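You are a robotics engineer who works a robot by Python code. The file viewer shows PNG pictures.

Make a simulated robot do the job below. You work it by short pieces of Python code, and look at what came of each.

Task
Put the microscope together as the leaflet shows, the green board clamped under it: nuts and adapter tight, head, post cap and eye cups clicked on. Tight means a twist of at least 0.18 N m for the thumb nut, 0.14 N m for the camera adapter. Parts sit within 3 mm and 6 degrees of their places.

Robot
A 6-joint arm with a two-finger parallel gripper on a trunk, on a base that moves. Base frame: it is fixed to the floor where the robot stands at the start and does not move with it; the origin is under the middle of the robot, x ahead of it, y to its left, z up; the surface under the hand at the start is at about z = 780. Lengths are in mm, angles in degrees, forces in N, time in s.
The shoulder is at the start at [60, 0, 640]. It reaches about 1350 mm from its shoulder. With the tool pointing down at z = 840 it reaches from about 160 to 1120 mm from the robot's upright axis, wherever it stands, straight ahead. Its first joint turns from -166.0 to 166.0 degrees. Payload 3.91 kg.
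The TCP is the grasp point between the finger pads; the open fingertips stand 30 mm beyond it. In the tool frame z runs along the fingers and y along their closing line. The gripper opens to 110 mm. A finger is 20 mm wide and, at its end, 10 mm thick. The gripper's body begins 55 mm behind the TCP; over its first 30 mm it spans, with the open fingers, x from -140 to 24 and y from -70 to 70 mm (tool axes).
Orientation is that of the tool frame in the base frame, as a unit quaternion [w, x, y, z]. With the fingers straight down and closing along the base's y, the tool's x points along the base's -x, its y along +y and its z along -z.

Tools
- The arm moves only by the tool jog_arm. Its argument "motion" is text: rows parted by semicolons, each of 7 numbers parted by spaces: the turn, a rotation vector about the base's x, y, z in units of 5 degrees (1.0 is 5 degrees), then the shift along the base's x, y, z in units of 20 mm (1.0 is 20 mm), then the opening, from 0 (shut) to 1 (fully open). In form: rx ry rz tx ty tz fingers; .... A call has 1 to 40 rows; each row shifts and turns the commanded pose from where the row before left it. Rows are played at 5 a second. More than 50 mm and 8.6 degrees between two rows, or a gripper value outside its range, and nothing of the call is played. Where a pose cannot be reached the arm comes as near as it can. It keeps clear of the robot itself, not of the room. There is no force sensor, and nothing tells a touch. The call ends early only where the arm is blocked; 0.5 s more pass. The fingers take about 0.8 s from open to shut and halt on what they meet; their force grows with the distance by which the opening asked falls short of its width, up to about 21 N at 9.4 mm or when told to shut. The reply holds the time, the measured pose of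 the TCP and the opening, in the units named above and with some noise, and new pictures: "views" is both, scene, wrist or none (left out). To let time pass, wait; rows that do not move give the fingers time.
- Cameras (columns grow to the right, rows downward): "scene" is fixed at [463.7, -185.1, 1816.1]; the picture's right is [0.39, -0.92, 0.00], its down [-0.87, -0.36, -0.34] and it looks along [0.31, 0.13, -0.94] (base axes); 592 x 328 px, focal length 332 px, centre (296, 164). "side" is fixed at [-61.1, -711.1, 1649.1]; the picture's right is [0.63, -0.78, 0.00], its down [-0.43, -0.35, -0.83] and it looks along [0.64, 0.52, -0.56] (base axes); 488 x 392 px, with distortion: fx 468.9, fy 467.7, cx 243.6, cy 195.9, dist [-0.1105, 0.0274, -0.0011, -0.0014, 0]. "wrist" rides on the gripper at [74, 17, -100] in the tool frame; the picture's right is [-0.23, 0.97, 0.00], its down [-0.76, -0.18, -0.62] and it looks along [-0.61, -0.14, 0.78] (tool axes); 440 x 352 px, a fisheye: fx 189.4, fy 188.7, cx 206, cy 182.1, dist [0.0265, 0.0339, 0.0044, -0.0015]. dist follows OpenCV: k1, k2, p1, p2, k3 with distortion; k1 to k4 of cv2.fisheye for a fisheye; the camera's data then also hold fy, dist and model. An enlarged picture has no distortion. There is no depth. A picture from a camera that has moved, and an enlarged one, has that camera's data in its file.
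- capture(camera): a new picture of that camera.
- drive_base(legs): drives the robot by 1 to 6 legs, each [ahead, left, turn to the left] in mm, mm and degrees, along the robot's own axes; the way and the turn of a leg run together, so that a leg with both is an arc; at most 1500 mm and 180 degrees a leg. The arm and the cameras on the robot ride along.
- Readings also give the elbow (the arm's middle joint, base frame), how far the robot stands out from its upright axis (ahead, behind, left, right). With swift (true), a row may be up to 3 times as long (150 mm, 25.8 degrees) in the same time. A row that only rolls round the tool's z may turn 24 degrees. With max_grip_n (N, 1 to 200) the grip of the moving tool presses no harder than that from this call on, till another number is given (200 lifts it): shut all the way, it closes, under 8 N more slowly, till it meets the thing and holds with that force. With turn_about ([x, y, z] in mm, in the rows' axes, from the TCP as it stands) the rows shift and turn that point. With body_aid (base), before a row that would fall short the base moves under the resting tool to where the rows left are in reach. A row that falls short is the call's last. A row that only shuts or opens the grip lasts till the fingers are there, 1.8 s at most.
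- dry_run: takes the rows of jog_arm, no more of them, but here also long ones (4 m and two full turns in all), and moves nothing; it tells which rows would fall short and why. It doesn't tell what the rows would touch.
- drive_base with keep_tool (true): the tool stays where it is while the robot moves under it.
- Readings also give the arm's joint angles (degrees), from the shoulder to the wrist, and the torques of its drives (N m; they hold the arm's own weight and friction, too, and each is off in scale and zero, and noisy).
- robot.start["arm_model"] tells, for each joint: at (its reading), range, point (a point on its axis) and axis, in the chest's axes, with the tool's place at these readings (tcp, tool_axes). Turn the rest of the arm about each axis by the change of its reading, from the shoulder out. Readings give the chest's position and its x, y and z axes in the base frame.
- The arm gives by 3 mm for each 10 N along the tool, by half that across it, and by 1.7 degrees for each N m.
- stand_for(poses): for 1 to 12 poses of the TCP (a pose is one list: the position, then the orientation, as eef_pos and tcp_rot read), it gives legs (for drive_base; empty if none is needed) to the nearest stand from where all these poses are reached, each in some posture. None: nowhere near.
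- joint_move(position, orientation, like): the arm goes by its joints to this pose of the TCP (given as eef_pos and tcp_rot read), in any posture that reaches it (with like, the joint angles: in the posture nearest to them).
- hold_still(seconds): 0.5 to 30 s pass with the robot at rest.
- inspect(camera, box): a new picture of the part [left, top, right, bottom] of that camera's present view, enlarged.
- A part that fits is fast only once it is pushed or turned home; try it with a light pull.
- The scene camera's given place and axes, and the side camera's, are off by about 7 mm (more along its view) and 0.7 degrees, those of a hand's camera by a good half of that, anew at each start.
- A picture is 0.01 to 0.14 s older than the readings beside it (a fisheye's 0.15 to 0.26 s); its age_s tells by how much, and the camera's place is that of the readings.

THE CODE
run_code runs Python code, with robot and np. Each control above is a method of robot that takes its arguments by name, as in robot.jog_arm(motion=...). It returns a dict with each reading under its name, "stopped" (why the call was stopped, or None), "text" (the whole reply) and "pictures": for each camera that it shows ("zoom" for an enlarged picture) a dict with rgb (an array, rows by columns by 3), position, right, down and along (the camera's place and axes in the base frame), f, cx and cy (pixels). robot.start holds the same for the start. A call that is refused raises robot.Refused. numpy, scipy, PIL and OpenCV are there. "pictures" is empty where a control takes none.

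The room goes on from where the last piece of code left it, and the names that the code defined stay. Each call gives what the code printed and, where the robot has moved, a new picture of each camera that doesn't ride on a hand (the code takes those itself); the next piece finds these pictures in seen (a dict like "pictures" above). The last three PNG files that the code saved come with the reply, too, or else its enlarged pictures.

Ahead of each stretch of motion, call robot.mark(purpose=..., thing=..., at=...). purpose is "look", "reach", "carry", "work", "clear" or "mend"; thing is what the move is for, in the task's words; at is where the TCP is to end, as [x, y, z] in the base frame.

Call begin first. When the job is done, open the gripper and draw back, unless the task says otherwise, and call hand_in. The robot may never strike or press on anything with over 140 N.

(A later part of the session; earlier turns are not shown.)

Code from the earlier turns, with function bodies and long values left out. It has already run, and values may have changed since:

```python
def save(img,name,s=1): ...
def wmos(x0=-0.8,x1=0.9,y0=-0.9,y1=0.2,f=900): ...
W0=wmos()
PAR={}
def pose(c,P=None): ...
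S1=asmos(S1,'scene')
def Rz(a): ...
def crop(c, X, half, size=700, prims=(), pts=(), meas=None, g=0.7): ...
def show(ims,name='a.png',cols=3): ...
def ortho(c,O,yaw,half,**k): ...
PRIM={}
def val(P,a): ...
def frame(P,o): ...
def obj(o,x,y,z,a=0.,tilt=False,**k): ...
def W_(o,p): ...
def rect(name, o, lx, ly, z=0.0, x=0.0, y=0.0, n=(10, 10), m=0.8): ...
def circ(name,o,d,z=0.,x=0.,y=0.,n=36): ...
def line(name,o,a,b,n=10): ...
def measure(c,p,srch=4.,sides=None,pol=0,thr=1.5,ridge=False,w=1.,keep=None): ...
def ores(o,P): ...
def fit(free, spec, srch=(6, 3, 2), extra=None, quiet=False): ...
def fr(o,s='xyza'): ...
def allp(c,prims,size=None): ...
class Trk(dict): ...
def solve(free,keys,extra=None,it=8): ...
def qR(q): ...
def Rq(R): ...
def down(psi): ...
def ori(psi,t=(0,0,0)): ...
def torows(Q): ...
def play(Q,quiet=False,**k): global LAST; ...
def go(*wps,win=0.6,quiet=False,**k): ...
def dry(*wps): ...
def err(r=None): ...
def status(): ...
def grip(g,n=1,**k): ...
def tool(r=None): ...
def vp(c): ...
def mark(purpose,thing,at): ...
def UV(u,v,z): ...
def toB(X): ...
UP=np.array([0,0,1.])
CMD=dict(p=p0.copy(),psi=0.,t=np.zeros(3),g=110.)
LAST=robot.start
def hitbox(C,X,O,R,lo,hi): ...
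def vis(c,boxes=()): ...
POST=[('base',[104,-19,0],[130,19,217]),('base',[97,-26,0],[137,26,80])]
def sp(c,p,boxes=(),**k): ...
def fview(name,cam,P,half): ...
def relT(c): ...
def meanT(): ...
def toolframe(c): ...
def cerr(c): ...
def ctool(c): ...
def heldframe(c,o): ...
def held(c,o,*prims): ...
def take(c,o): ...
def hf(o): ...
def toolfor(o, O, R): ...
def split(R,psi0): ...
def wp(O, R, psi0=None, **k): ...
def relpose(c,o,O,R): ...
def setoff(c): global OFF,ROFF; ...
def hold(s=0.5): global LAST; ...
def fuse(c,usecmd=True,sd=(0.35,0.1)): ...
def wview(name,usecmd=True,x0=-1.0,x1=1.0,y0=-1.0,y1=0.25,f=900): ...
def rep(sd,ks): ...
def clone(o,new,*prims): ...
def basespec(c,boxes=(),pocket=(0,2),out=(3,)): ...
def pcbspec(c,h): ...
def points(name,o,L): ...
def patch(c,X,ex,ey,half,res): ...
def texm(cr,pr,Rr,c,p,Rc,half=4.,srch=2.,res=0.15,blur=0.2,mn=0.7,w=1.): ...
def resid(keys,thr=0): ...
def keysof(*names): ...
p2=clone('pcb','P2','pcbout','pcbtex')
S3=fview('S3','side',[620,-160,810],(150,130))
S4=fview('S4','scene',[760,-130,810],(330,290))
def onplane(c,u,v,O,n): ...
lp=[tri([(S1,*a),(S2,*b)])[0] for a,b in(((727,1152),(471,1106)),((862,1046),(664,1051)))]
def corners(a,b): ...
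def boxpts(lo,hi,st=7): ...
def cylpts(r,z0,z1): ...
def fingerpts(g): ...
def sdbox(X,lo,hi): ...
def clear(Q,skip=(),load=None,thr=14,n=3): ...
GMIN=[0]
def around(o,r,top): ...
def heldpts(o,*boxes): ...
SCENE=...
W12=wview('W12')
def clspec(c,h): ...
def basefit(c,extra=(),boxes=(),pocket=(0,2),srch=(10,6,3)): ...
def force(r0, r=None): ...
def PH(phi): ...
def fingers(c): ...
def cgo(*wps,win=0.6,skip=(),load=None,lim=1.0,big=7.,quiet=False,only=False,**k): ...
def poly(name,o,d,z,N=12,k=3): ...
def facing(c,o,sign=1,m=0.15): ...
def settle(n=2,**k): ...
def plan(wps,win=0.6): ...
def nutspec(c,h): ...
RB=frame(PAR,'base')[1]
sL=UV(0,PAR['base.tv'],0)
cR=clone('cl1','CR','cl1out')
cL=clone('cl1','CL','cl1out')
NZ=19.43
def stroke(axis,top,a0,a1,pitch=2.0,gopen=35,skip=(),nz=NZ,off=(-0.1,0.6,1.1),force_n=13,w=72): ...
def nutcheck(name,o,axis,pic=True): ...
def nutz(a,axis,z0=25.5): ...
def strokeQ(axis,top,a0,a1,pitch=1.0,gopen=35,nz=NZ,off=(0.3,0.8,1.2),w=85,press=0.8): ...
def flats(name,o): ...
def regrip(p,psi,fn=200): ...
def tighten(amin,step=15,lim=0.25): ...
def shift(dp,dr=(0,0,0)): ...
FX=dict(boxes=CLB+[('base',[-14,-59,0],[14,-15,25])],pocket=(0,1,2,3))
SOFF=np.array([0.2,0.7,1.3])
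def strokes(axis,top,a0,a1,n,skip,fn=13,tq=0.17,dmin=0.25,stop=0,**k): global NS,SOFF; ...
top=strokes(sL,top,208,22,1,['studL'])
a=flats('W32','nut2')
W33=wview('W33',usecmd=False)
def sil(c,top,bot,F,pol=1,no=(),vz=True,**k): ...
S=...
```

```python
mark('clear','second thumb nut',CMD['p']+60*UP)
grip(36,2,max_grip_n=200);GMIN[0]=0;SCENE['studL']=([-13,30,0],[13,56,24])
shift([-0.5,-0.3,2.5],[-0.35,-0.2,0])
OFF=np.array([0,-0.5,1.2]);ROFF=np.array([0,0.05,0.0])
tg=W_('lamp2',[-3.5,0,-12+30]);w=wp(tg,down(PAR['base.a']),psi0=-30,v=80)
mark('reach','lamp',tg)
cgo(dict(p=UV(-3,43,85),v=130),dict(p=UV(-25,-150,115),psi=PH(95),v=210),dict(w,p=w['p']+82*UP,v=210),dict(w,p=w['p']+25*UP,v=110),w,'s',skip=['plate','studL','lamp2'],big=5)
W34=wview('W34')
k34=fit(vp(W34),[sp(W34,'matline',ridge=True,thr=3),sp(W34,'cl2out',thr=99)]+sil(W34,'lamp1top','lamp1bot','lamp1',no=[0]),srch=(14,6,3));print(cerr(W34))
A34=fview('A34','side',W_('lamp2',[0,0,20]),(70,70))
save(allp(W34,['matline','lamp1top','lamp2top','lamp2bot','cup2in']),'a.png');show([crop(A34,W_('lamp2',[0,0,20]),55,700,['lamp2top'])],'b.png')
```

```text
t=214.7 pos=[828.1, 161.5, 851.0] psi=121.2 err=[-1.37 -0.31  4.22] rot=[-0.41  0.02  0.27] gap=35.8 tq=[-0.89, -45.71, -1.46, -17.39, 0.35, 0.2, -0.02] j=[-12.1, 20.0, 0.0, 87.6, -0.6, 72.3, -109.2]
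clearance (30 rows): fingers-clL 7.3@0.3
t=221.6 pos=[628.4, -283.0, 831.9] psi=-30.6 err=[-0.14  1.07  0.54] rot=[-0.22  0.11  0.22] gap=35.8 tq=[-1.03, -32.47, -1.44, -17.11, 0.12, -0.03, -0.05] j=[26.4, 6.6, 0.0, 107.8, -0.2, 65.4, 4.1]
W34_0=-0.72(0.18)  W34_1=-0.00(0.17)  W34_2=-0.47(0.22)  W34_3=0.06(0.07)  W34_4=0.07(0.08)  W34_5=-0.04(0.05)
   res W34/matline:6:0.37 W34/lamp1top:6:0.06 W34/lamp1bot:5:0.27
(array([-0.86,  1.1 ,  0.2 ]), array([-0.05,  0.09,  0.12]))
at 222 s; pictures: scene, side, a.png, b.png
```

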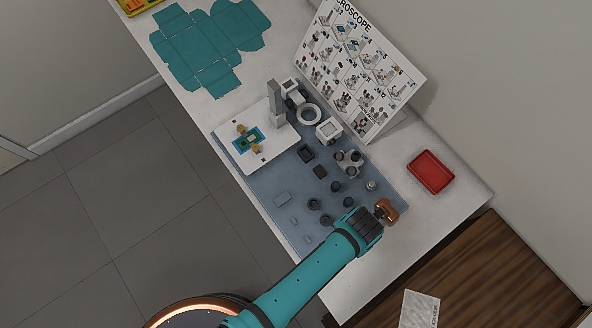

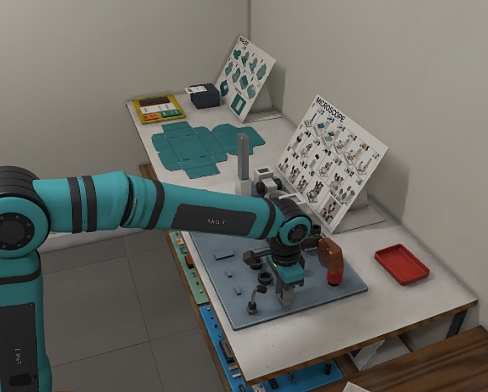

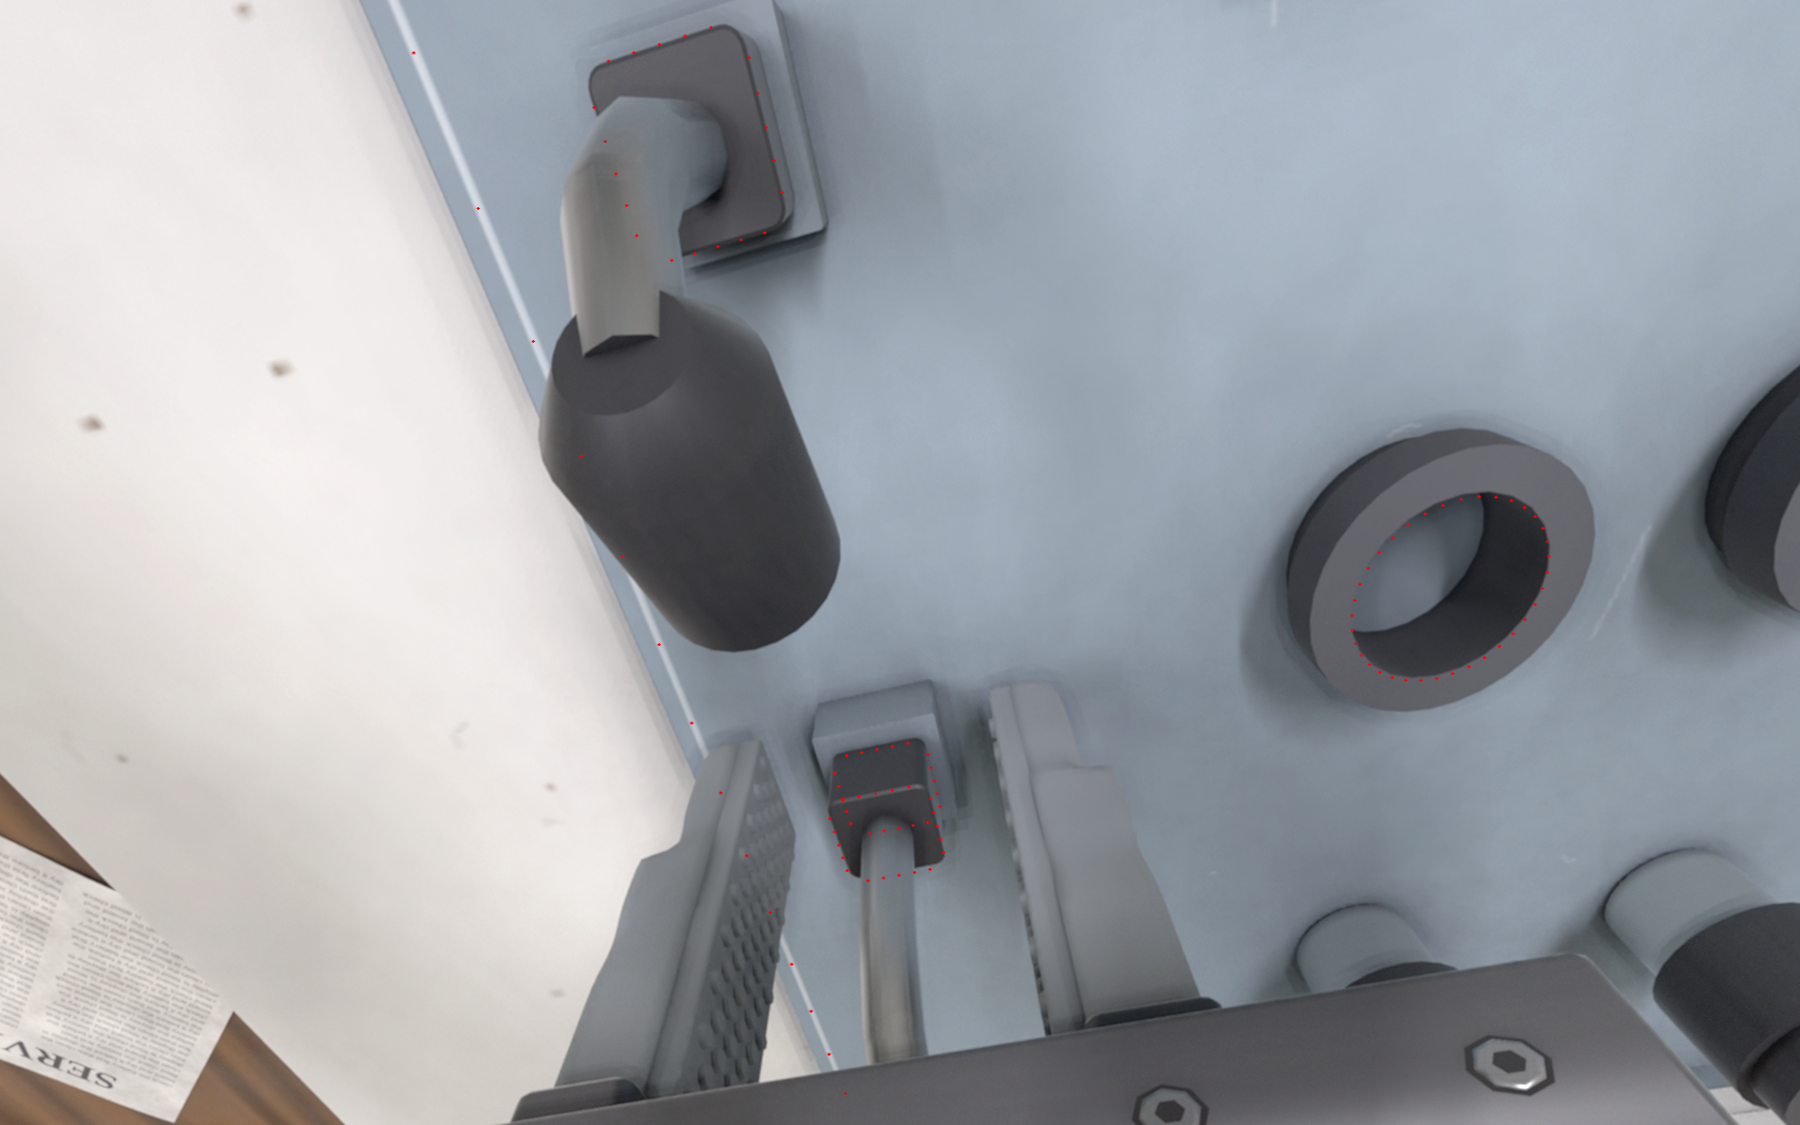

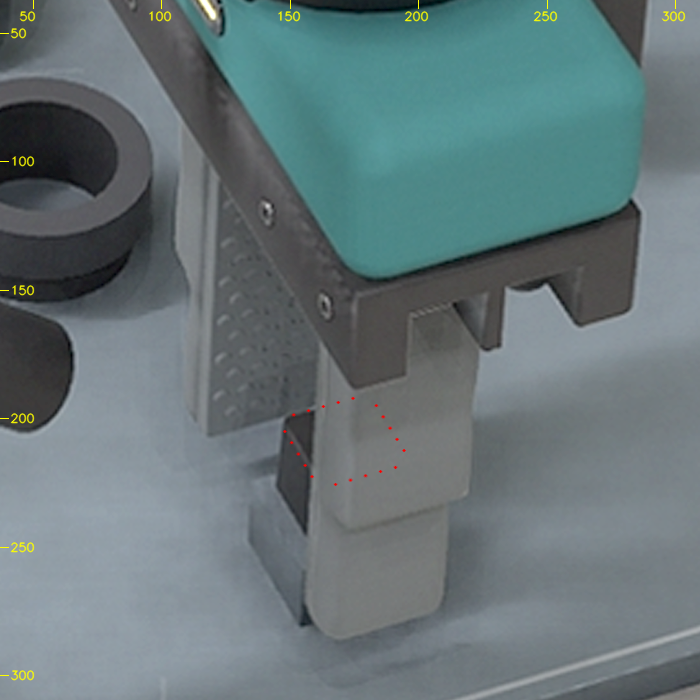

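```python
k34=fit(vp(W34),[sp(W34,'matline',ridge=True,thr=3),sp(W34,'cup2in')]+sil(W34,'lamp1top','lamp1bot','lamp1',no=[0]),srch=(6,3));print(cerr(W34))
fit(fr('lamp2','xy'),sil(W34,'lamp2top','lamp2bot','lamp2',no=[0])+[sp(W34,'lamp2top',sides=[0],pol=1)],srch=(6,3))
d=W_('lamp2',[-3.5,0,18])-ctool(W34)[0];print(d)
go(dict(p=CMD['p']+0.85*d,g=22,T=0.3),win=0.2,quiet=True);grip(0,2)
W35=wview('W35')
k35=fit(vp(W35),[sp(W35,'matline',ridge=True,thr=3),sp(W35,'cup2in')]+sil(W35,'lamp1top','lamp1bot','lamp1',no=[0]),srch=(12,6,3));print(cerr(W35))
take(W35,'lamp2');h35=held(W35,'lamp2','lamp2top','lamp2bot');print([round(PAR[k],2) for k in hf('lamp2')])
show([crop(W35,W_('lamp2',[0,0,0]),30,900,h35),crop(W34,W_('lamp2',[0,0,0]),30,900,['lamp2top','lamp2bot'])])
```

```text
W34_0=-0.61(0.16)  W34_1=-0.05(0.17)  W34_2=-0.01(0.09)  W34_3=0.07(0.07)  W34_4=0.05(0.07)  W34_5=-0.23(0.02)
   res W34/matline:6:1.57 W34/cup2in:32:0.22 W34/lamp1top:6:0.25 W34/lamp1bot:5:0.59
(array([-0.89,  0.89,  0.66]), array([-0.04,  0.07, -0.07]))
lamp2.x=630.99(0.07)  lamp2.y=-286.46(0.10)
   res W34/lamp2top:2:0.38 W34/lamp2bot:7:0.10 W34/lamp2top:2:0.38
[ 0.34 -1.49  0.54]
t=223.7 pos=[629.8, -284.7, 833.7] psi=-30.6 err=[0.97 0.64 1.88] rot=[ 0.33 -0.04  0.22] gap=15.3 tq=[-1.94, -30.36, -1.29, -17.32, 0.46, -0.27, -0.14] j=[26.7, 6.8, 0.0, 107.5, 0.3, 65.6, 3.6]
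W35_0=-0.40(0.18)  W35_1=0.43(0.16)  W35_2=-0.89(0.11)  W35_3=0.12(0.07)  W35_4=0.06(0.07)  W35_5=0.03(0.05)
   res W35/matline:7:1.28 W35/cup2in:32:0.22 W35/lamp1top:1:0.50 W35/lamp1bot:5:0.24
(array([0.13, 1.07, 0.69]), array([0.32, 0.02, 0.18]))
[2.91, -0.95, -17.94, -0.35, np.float64(-0.14), np.float64(-0.29)]
at 224 s; pictures: scene, side, a.png
```

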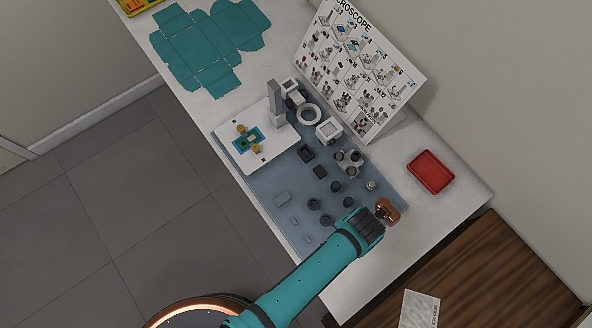

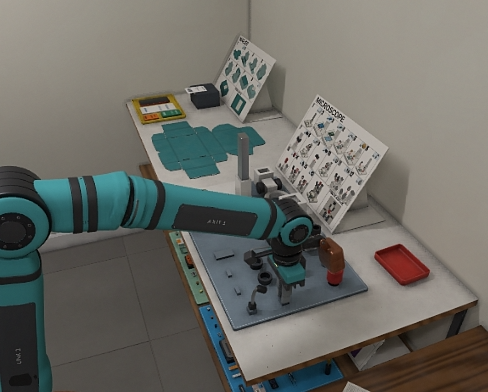

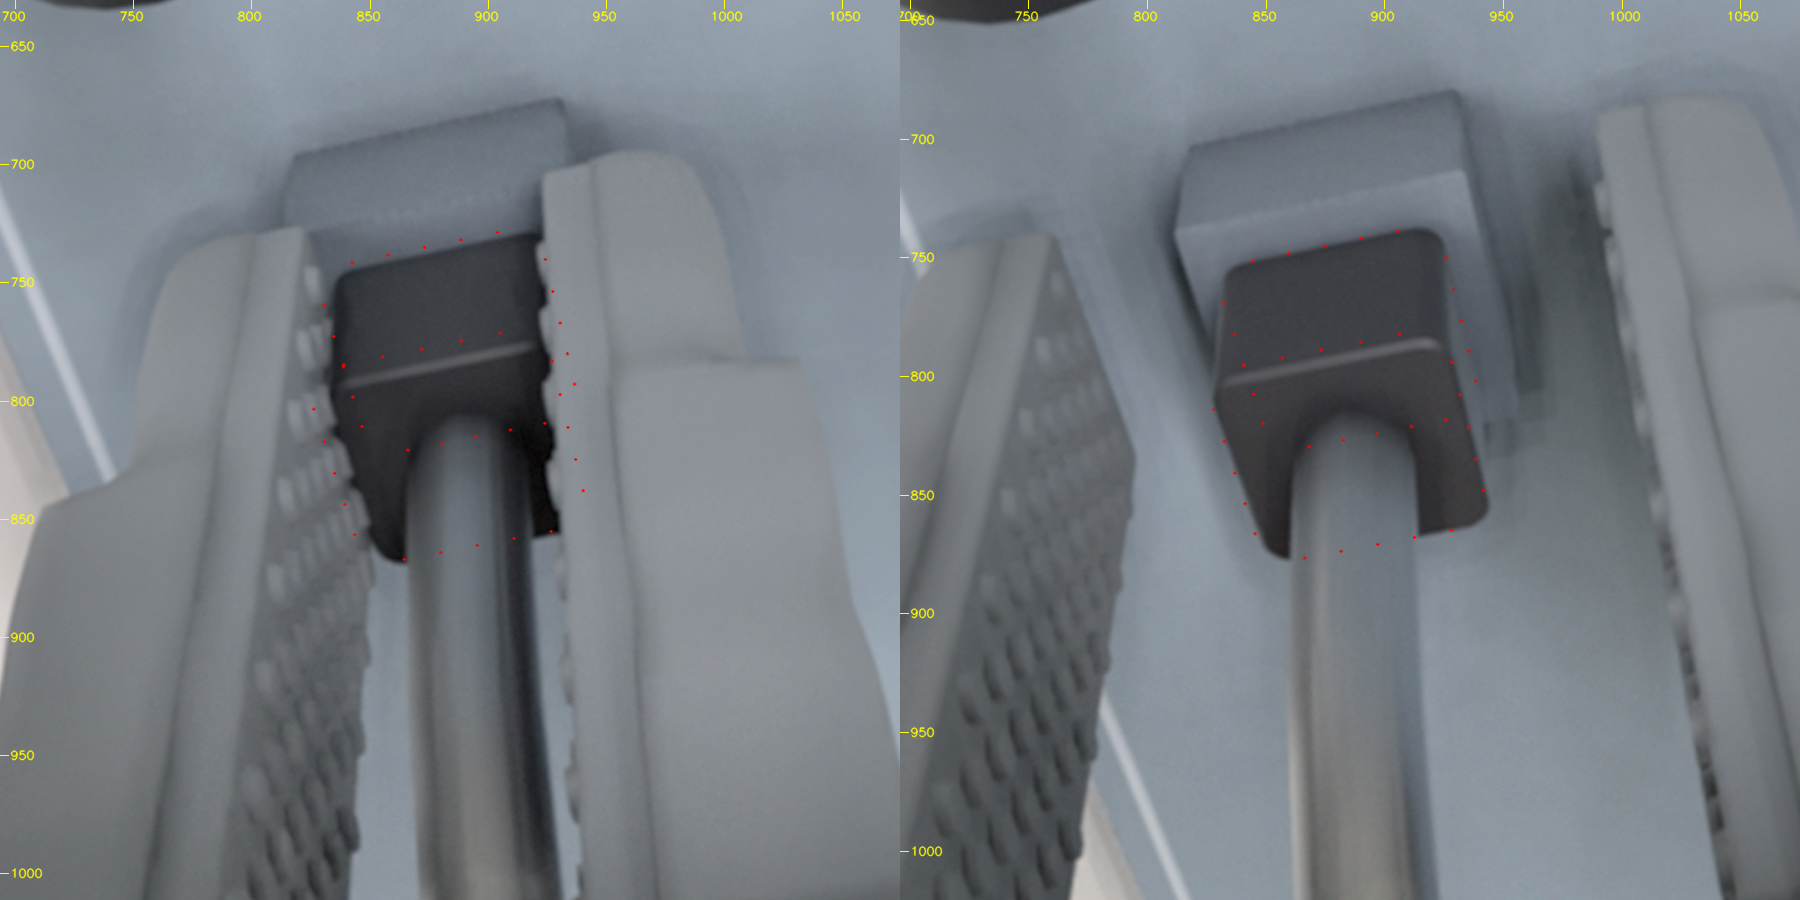

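```python
PAR.update({'lamp2H.x':3.2,'lamp2H.y':-0.1,'lamp2H.a':0.,'lamp2H.p':0.,'lamp2H.r':0.})
kL=UV(0,PAR['base.sv'],0);kR=UV(0,-PAR['base.sv'],0);RL=RB@Rz(-90);RR=RB@Rz(90)
OFF=np.array([0.,1.3,1.]);ROFF=np.array([-0.05,0.05,0])
O,R=toolfor('lamp2',kL+(28+4)*UP,RL);w=wp(O,R,psi0=-120,v=60)
mark('carry','lamp',O-18*UP);GMIN[0]=16;del SCENE['lamp2']
LB=[([-6,-6,-28],[6,6,-14]),([-8,-8,-14],[8,8,0]),([-5,-10,20],[38,10,58])]
cgo(dict(p=CMD['p']+20*UP,v=50),dict(p=CMD['p']+62*UP,v=150),dict(p=UV(10,-120,92),psi=PH(-75),v=200),dict(w,p=w['p']+38*UP,v=190),w,'s',load=heldpts('lamp2',*LB),skip=['mat'])
W36=wview('W36');h36=held(W36,'lamp2','lamp2top','lamp2bot')
FX=dict(boxes=[('base',[-14,15,0],[14,59,25]),('base',[-14,-59,0],[14,-15,25])],pocket=(0,1,2,3))
A36=fview('A36','side',kL+25*UP,(70,60));B36=fview('B36','scene',kL+15*UP,(60,60))
save(allp(W36,h36+['sockL','baseout','pocket','matline']),'a.png');show([crop(c,kL+15*UP,35,800,h36+['sockL']) for c in(A36,B36)],'b.png')
```

```text
clearance (27 rows): load-plate 4.5@25.0
t=230.1 pos=[853.7, 202.1, 857.9] psi=-120.6 err=[0.43 1.17 1.98] rot=[-0.11  0.15 -0.07] gap=15.3 tq=[-1.0, -48.87, -1.01, -17.57, 0.04, 0.25, 0.02] j=[-14.3, 23.0, 0.0, 82.5, -0.1, 74.3, 134.9]
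at 230 s; pictures: scene, side, a.png, b.png
```

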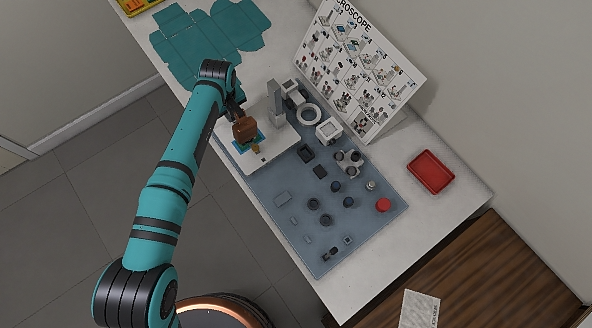

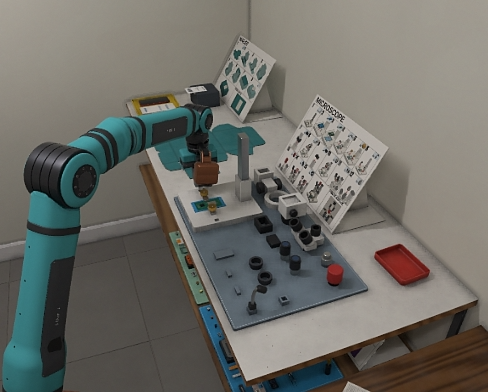

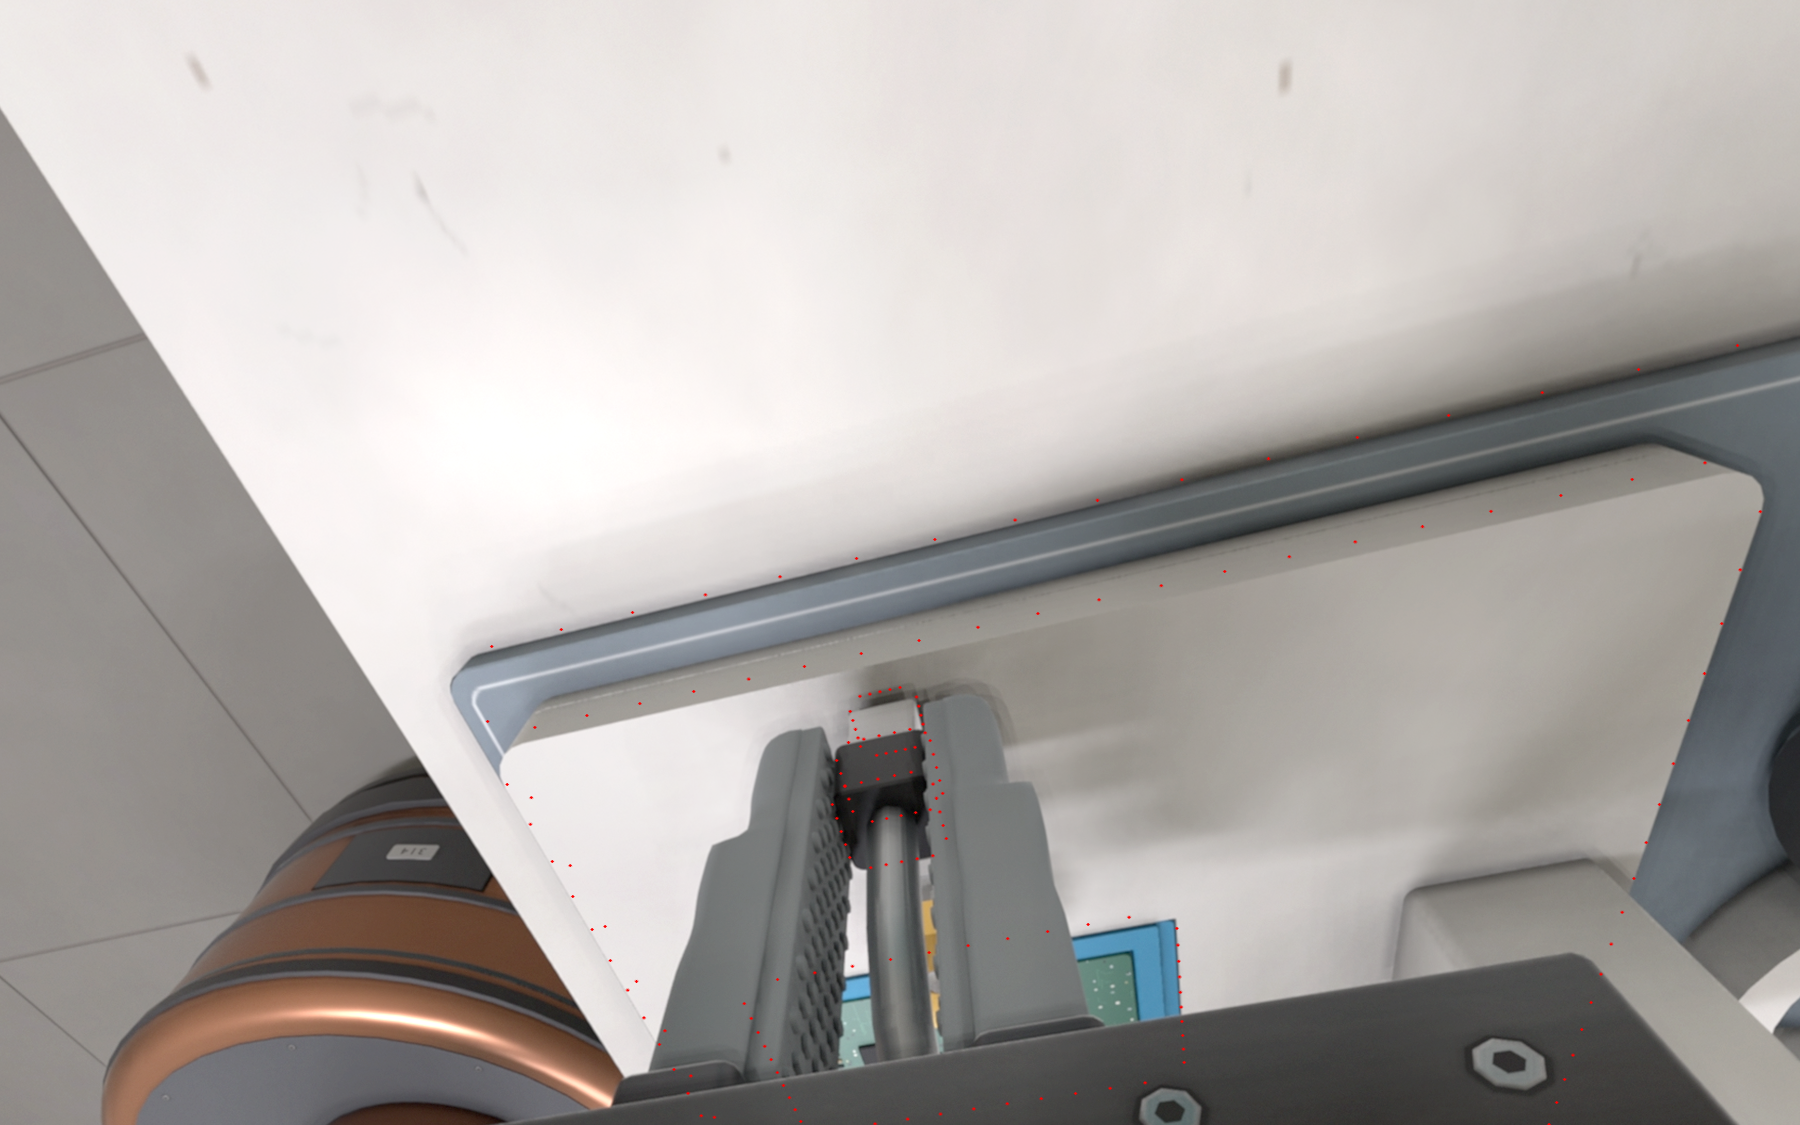

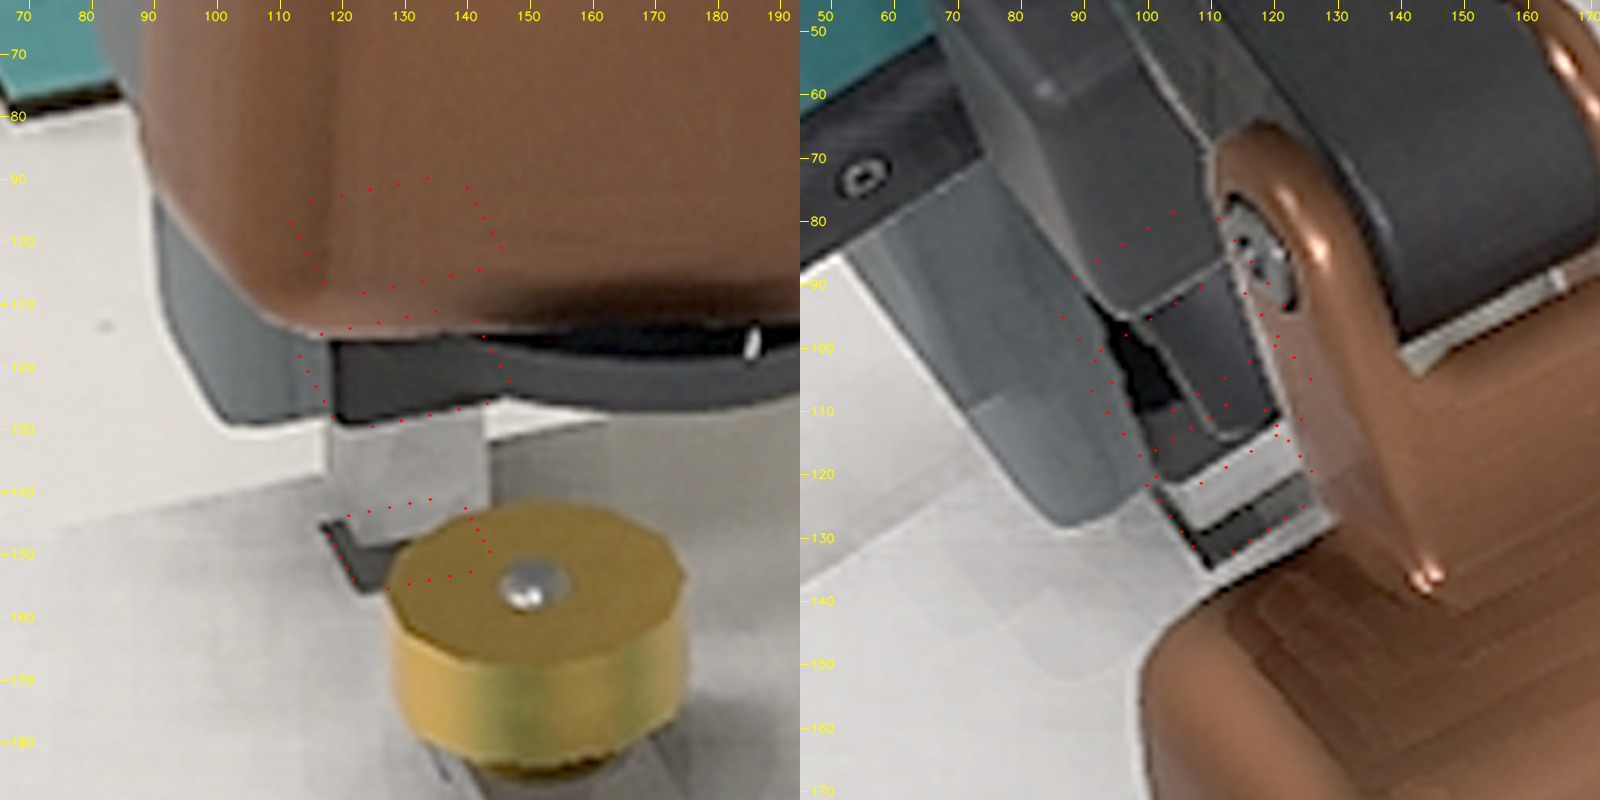

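```python
PAR.update({'lamp.ps':12.,'lamp.pz':-28.})
for n in('lamp1','lamp2'): rect(n+'peg',n,'lamp.ps','lamp.ps',z='lamp.pz',n=(5,5),m=.6)
rect('basebot','base','base.l','base.w',x='base.ox',z=-20.,n=(20,20),m=.85)
pg=held(W36,'lamp2','lamp2peg')
k36=fit(vp(W36),[sp(W36,'baseout',POST,sides=[0,1],thr=1.),sp(W36,'pocket',sides=[0],pol=1,thr=4),(W36,'basebot',dict(sides=[1],pol=-1)),(W36,'sockL',dict(sides=[1],pol=1,thr=.7))],srch=(8,4,2));print(cerr(W36))
show([crop(W36,kL+10*UP,16,640,pg+h36+['sockL']),crop(A36,kL+8*UP,16,640,pg+h36+['sockL']),crop(B36,kL+8*UP,16,640,pg+h36+['sockL']),crop(W36,kL+10*UP,16,640),crop(A36,kL+8*UP,16,640),crop(B36,kL+8*UP,16,640)])
```

```text
W36_0=-0.01(0.24)  W36_1=-0.34(0.20)  W36_2=-0.28(0.23)  W36_3=-0.01(0.07)  W36_4=0.04(0.07)  W36_5=-0.00(0.05)
   res W36/baseout:9:0.11 W36/pocket:3:0.28 W36/sockL:5:0.09
(array([-0.15,  0.18,  1.17]), array([-0.1 ,  0.12,  0.  ]))
at 230 s; pictures: a.png
```

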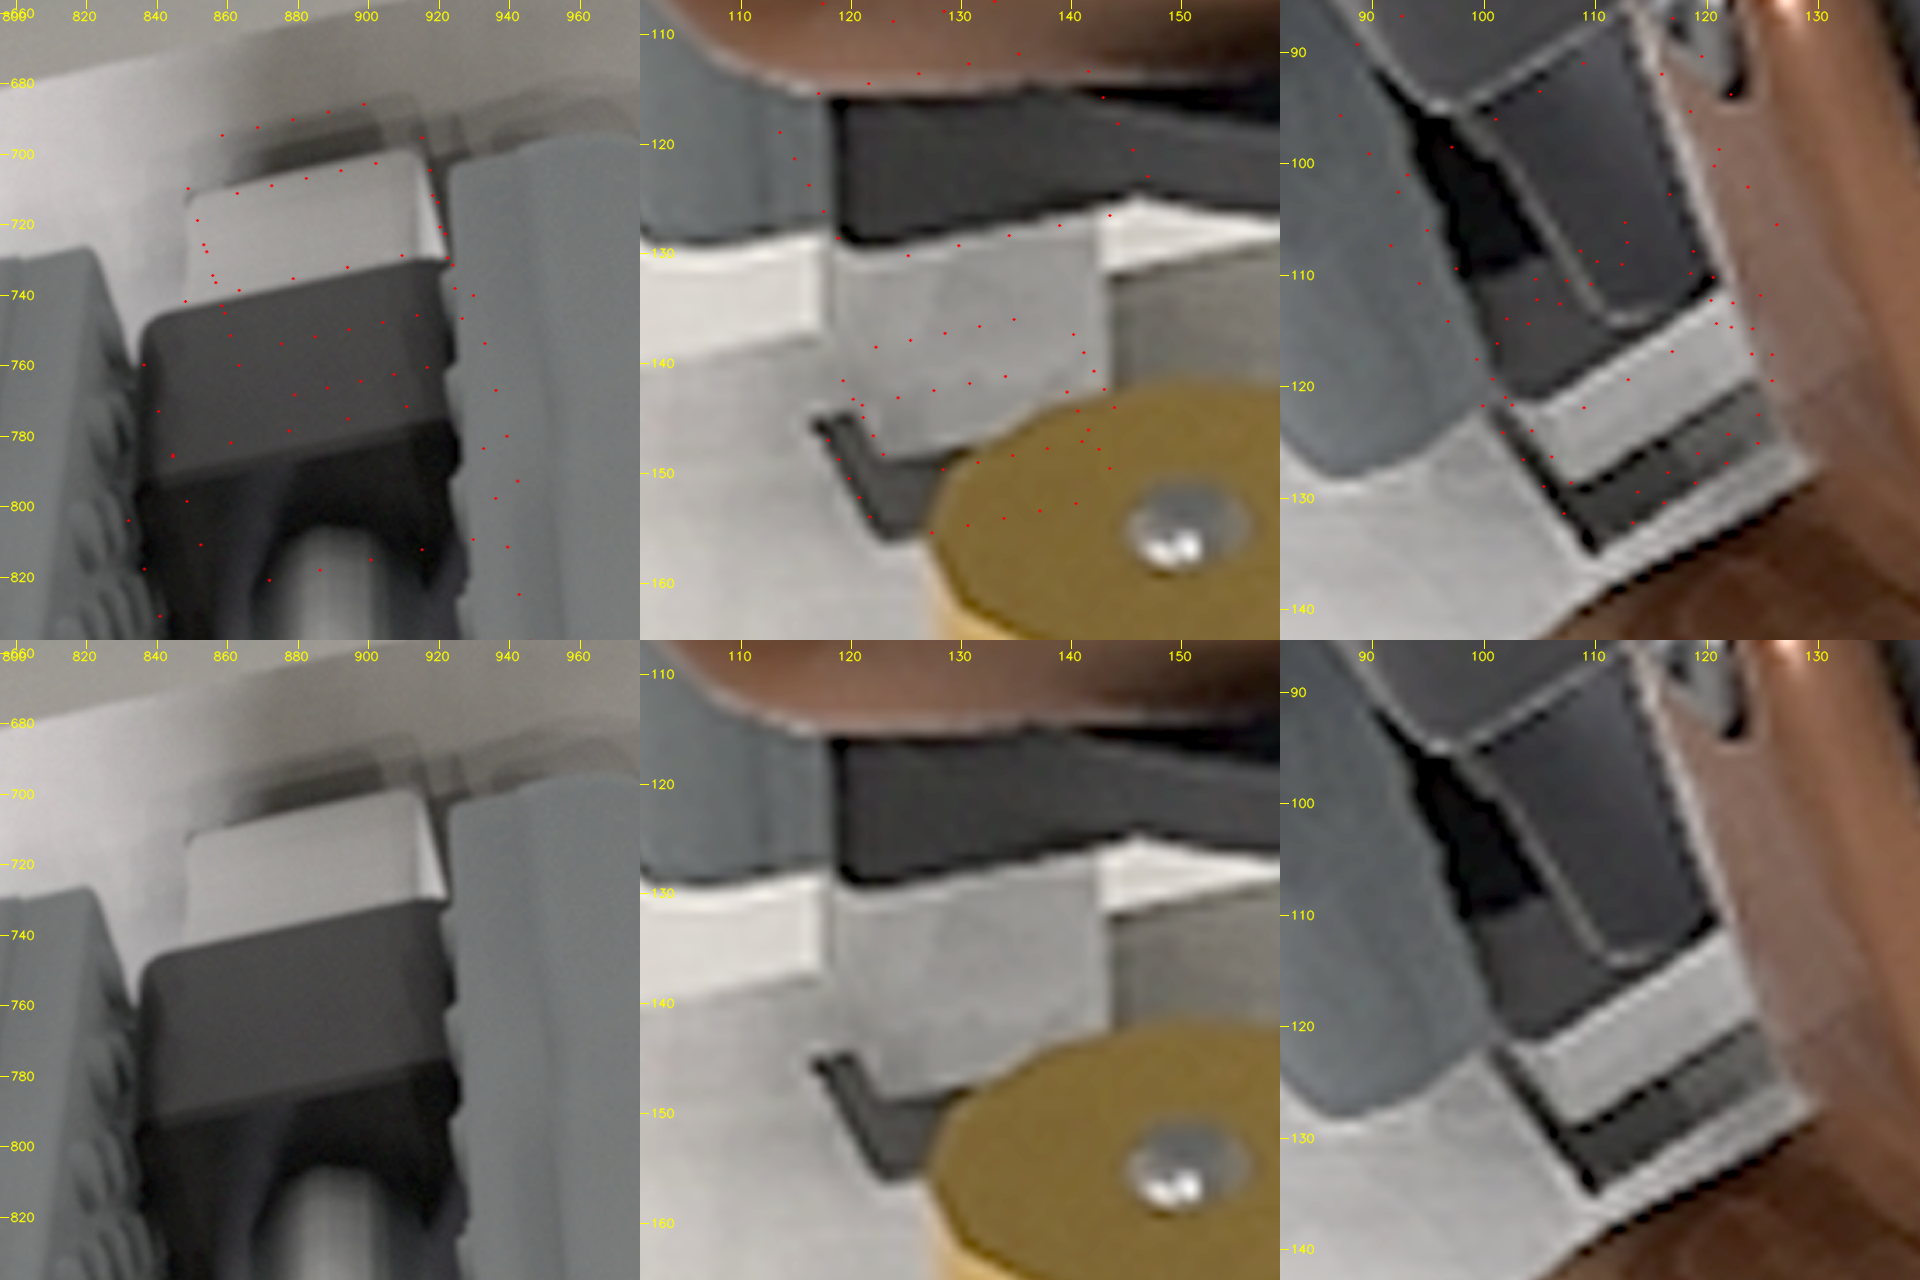

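```python
def stretch(im):
    g=im.astype(float);lo,hi=np.percentile(g,[15,97]);return np.clip((g-lo)/(hi-lo)*255,0,255).astype(np.uint8)
Z=wmos(-0.15,0.15,-0.32,-0.08,f=1130);Z.update({k:W36[k] for k in('position','_R','id','tool','gap')});Z['name']='Z36'
A37=fview('A37','side',UV(35,0,0),(170,110));B37=fview('B37','scene',UV(35,0,0),(170,150))
sv={k:PAR[k] for k in fr('base')}
fit(fr('base','xya'),[sp(A37,'sockR',pol=1),sp(A37,'baseout',POST,sides=[3],pol=-1),sp(B37,'sockR',pol=1),sp(B37,'baseout',POST,sides=[3,0],pol=-1),sp(B37,'pocket',pol=1,sides=[0,2]),sp(A37,'pocket',pol=1,sides=[0,2]),sp(A37,'posttop')],srch=(3,2))
print({k:round(PAR[k]-v,2) for k,v in sv.items()});PAR.update(sv)
show([stretch(crop(Z,kL+RB@[0,6,2],11,900,g=1.)),crop(Z,kL+RB@[0,6,2],11,900,['sockL']+pg)])
```

```text
base.x=807.42(0.07)  base.y=125.33(0.06)  base.a=-30.51(0.05)
   res A37/sockR:20:0.03 A37/baseout:20:0.04 B37/sockR:20:0.06 B37/baseout:29:0.03 B37/pocket:13:0.24 A37/pocket:20:0.31
{'base.x': -0.35, 'base.y': -0.15, 'base.z': 0.0, 'base.a': 0.08}
at 230 s; pictures: a.png
```

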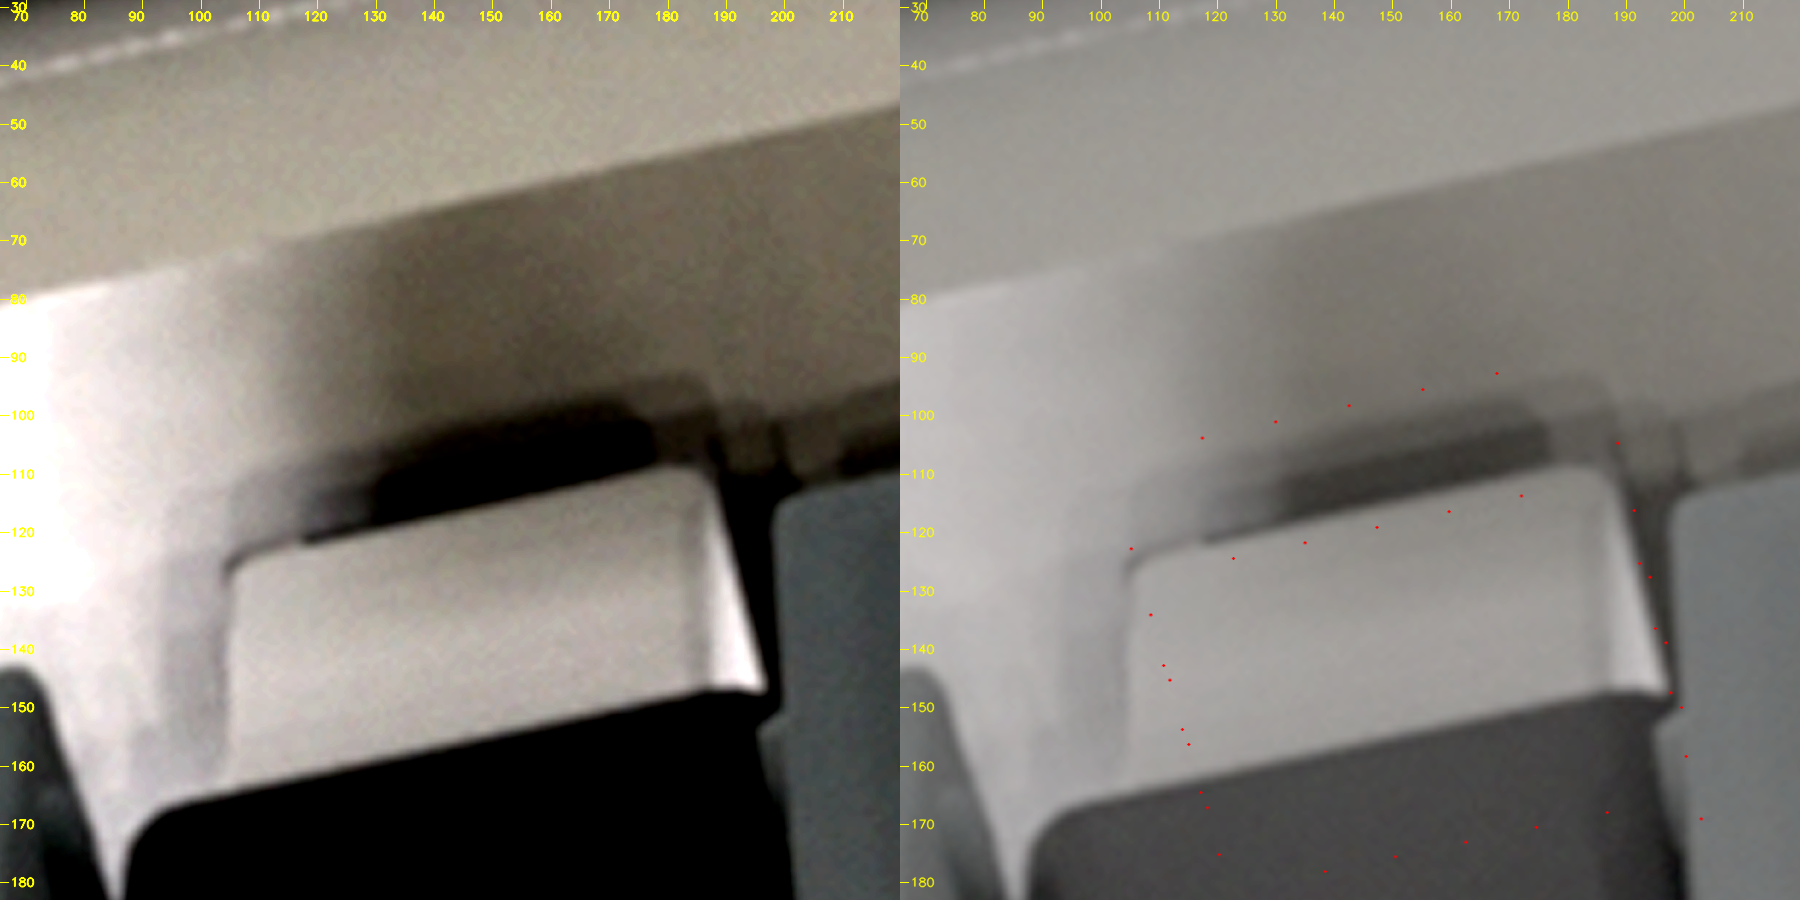

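```python
fuse(W36,sd=(4,1.))
PAR['W36_0'],PAR['W36_1']=(RB@[0,3,0])[:2]
S=[sp(W36,'baseout',POST,sides=[0,1,2],thr=1.),sp(W36,'pocket',sides=[0,1],pol=1,thr=4),(W36,'basebot',dict(sides=[1],pol=-1))]
k36=fit(vp(W36),S,srch=(8,4,2));print(cerr(W36),W36['age_s'],W36['raw'][0]-W36['position'])
hold(0.5);status()
W38=wview('W38');print(cerr(W38))
save(allp(W36,['sockL','baseout','basebot','pocket','matline']),'a.png');save(allp(W38,['sockL','baseout','basebot','pocket','matline']),'b.png')
```

```text
W36_0=1.48(0.32)  W36_1=1.92(0.27)  W36_2=-0.63(0.19)  W36_3=-0.06(0.09)  W36_4=0.03(0.08)  W36_5=-0.05(0.04)
   res W36/baseout:34:0.13 W36/pocket:6:0.03 W36/basebot:12:0.17
(array([1.31, 2.39, 0.86]), array([-0.16,  0.11, -0.05])) 0.182 [-0.44 -0.19 -0.56]
t=230.6 pos=[853.7, 202.2, 857.8] psi=-120.6 err=[0.43 1.27 1.88] rot=[-0.11  0.15 -0.07] gap=15.3 tq=[-0.82, -48.95, -1.62, -17.85, 0.14, 0.28, -0.06] j=[-14.3, 23.0, 0.0, 82.5, -0.1, 74.3, 134.9]
(array([-0.08,  0.58,  1.32]), array([-0.1 ,  0.08,  0.01]))
at 231 s; pictures: scene, side, a.png, b.png
```

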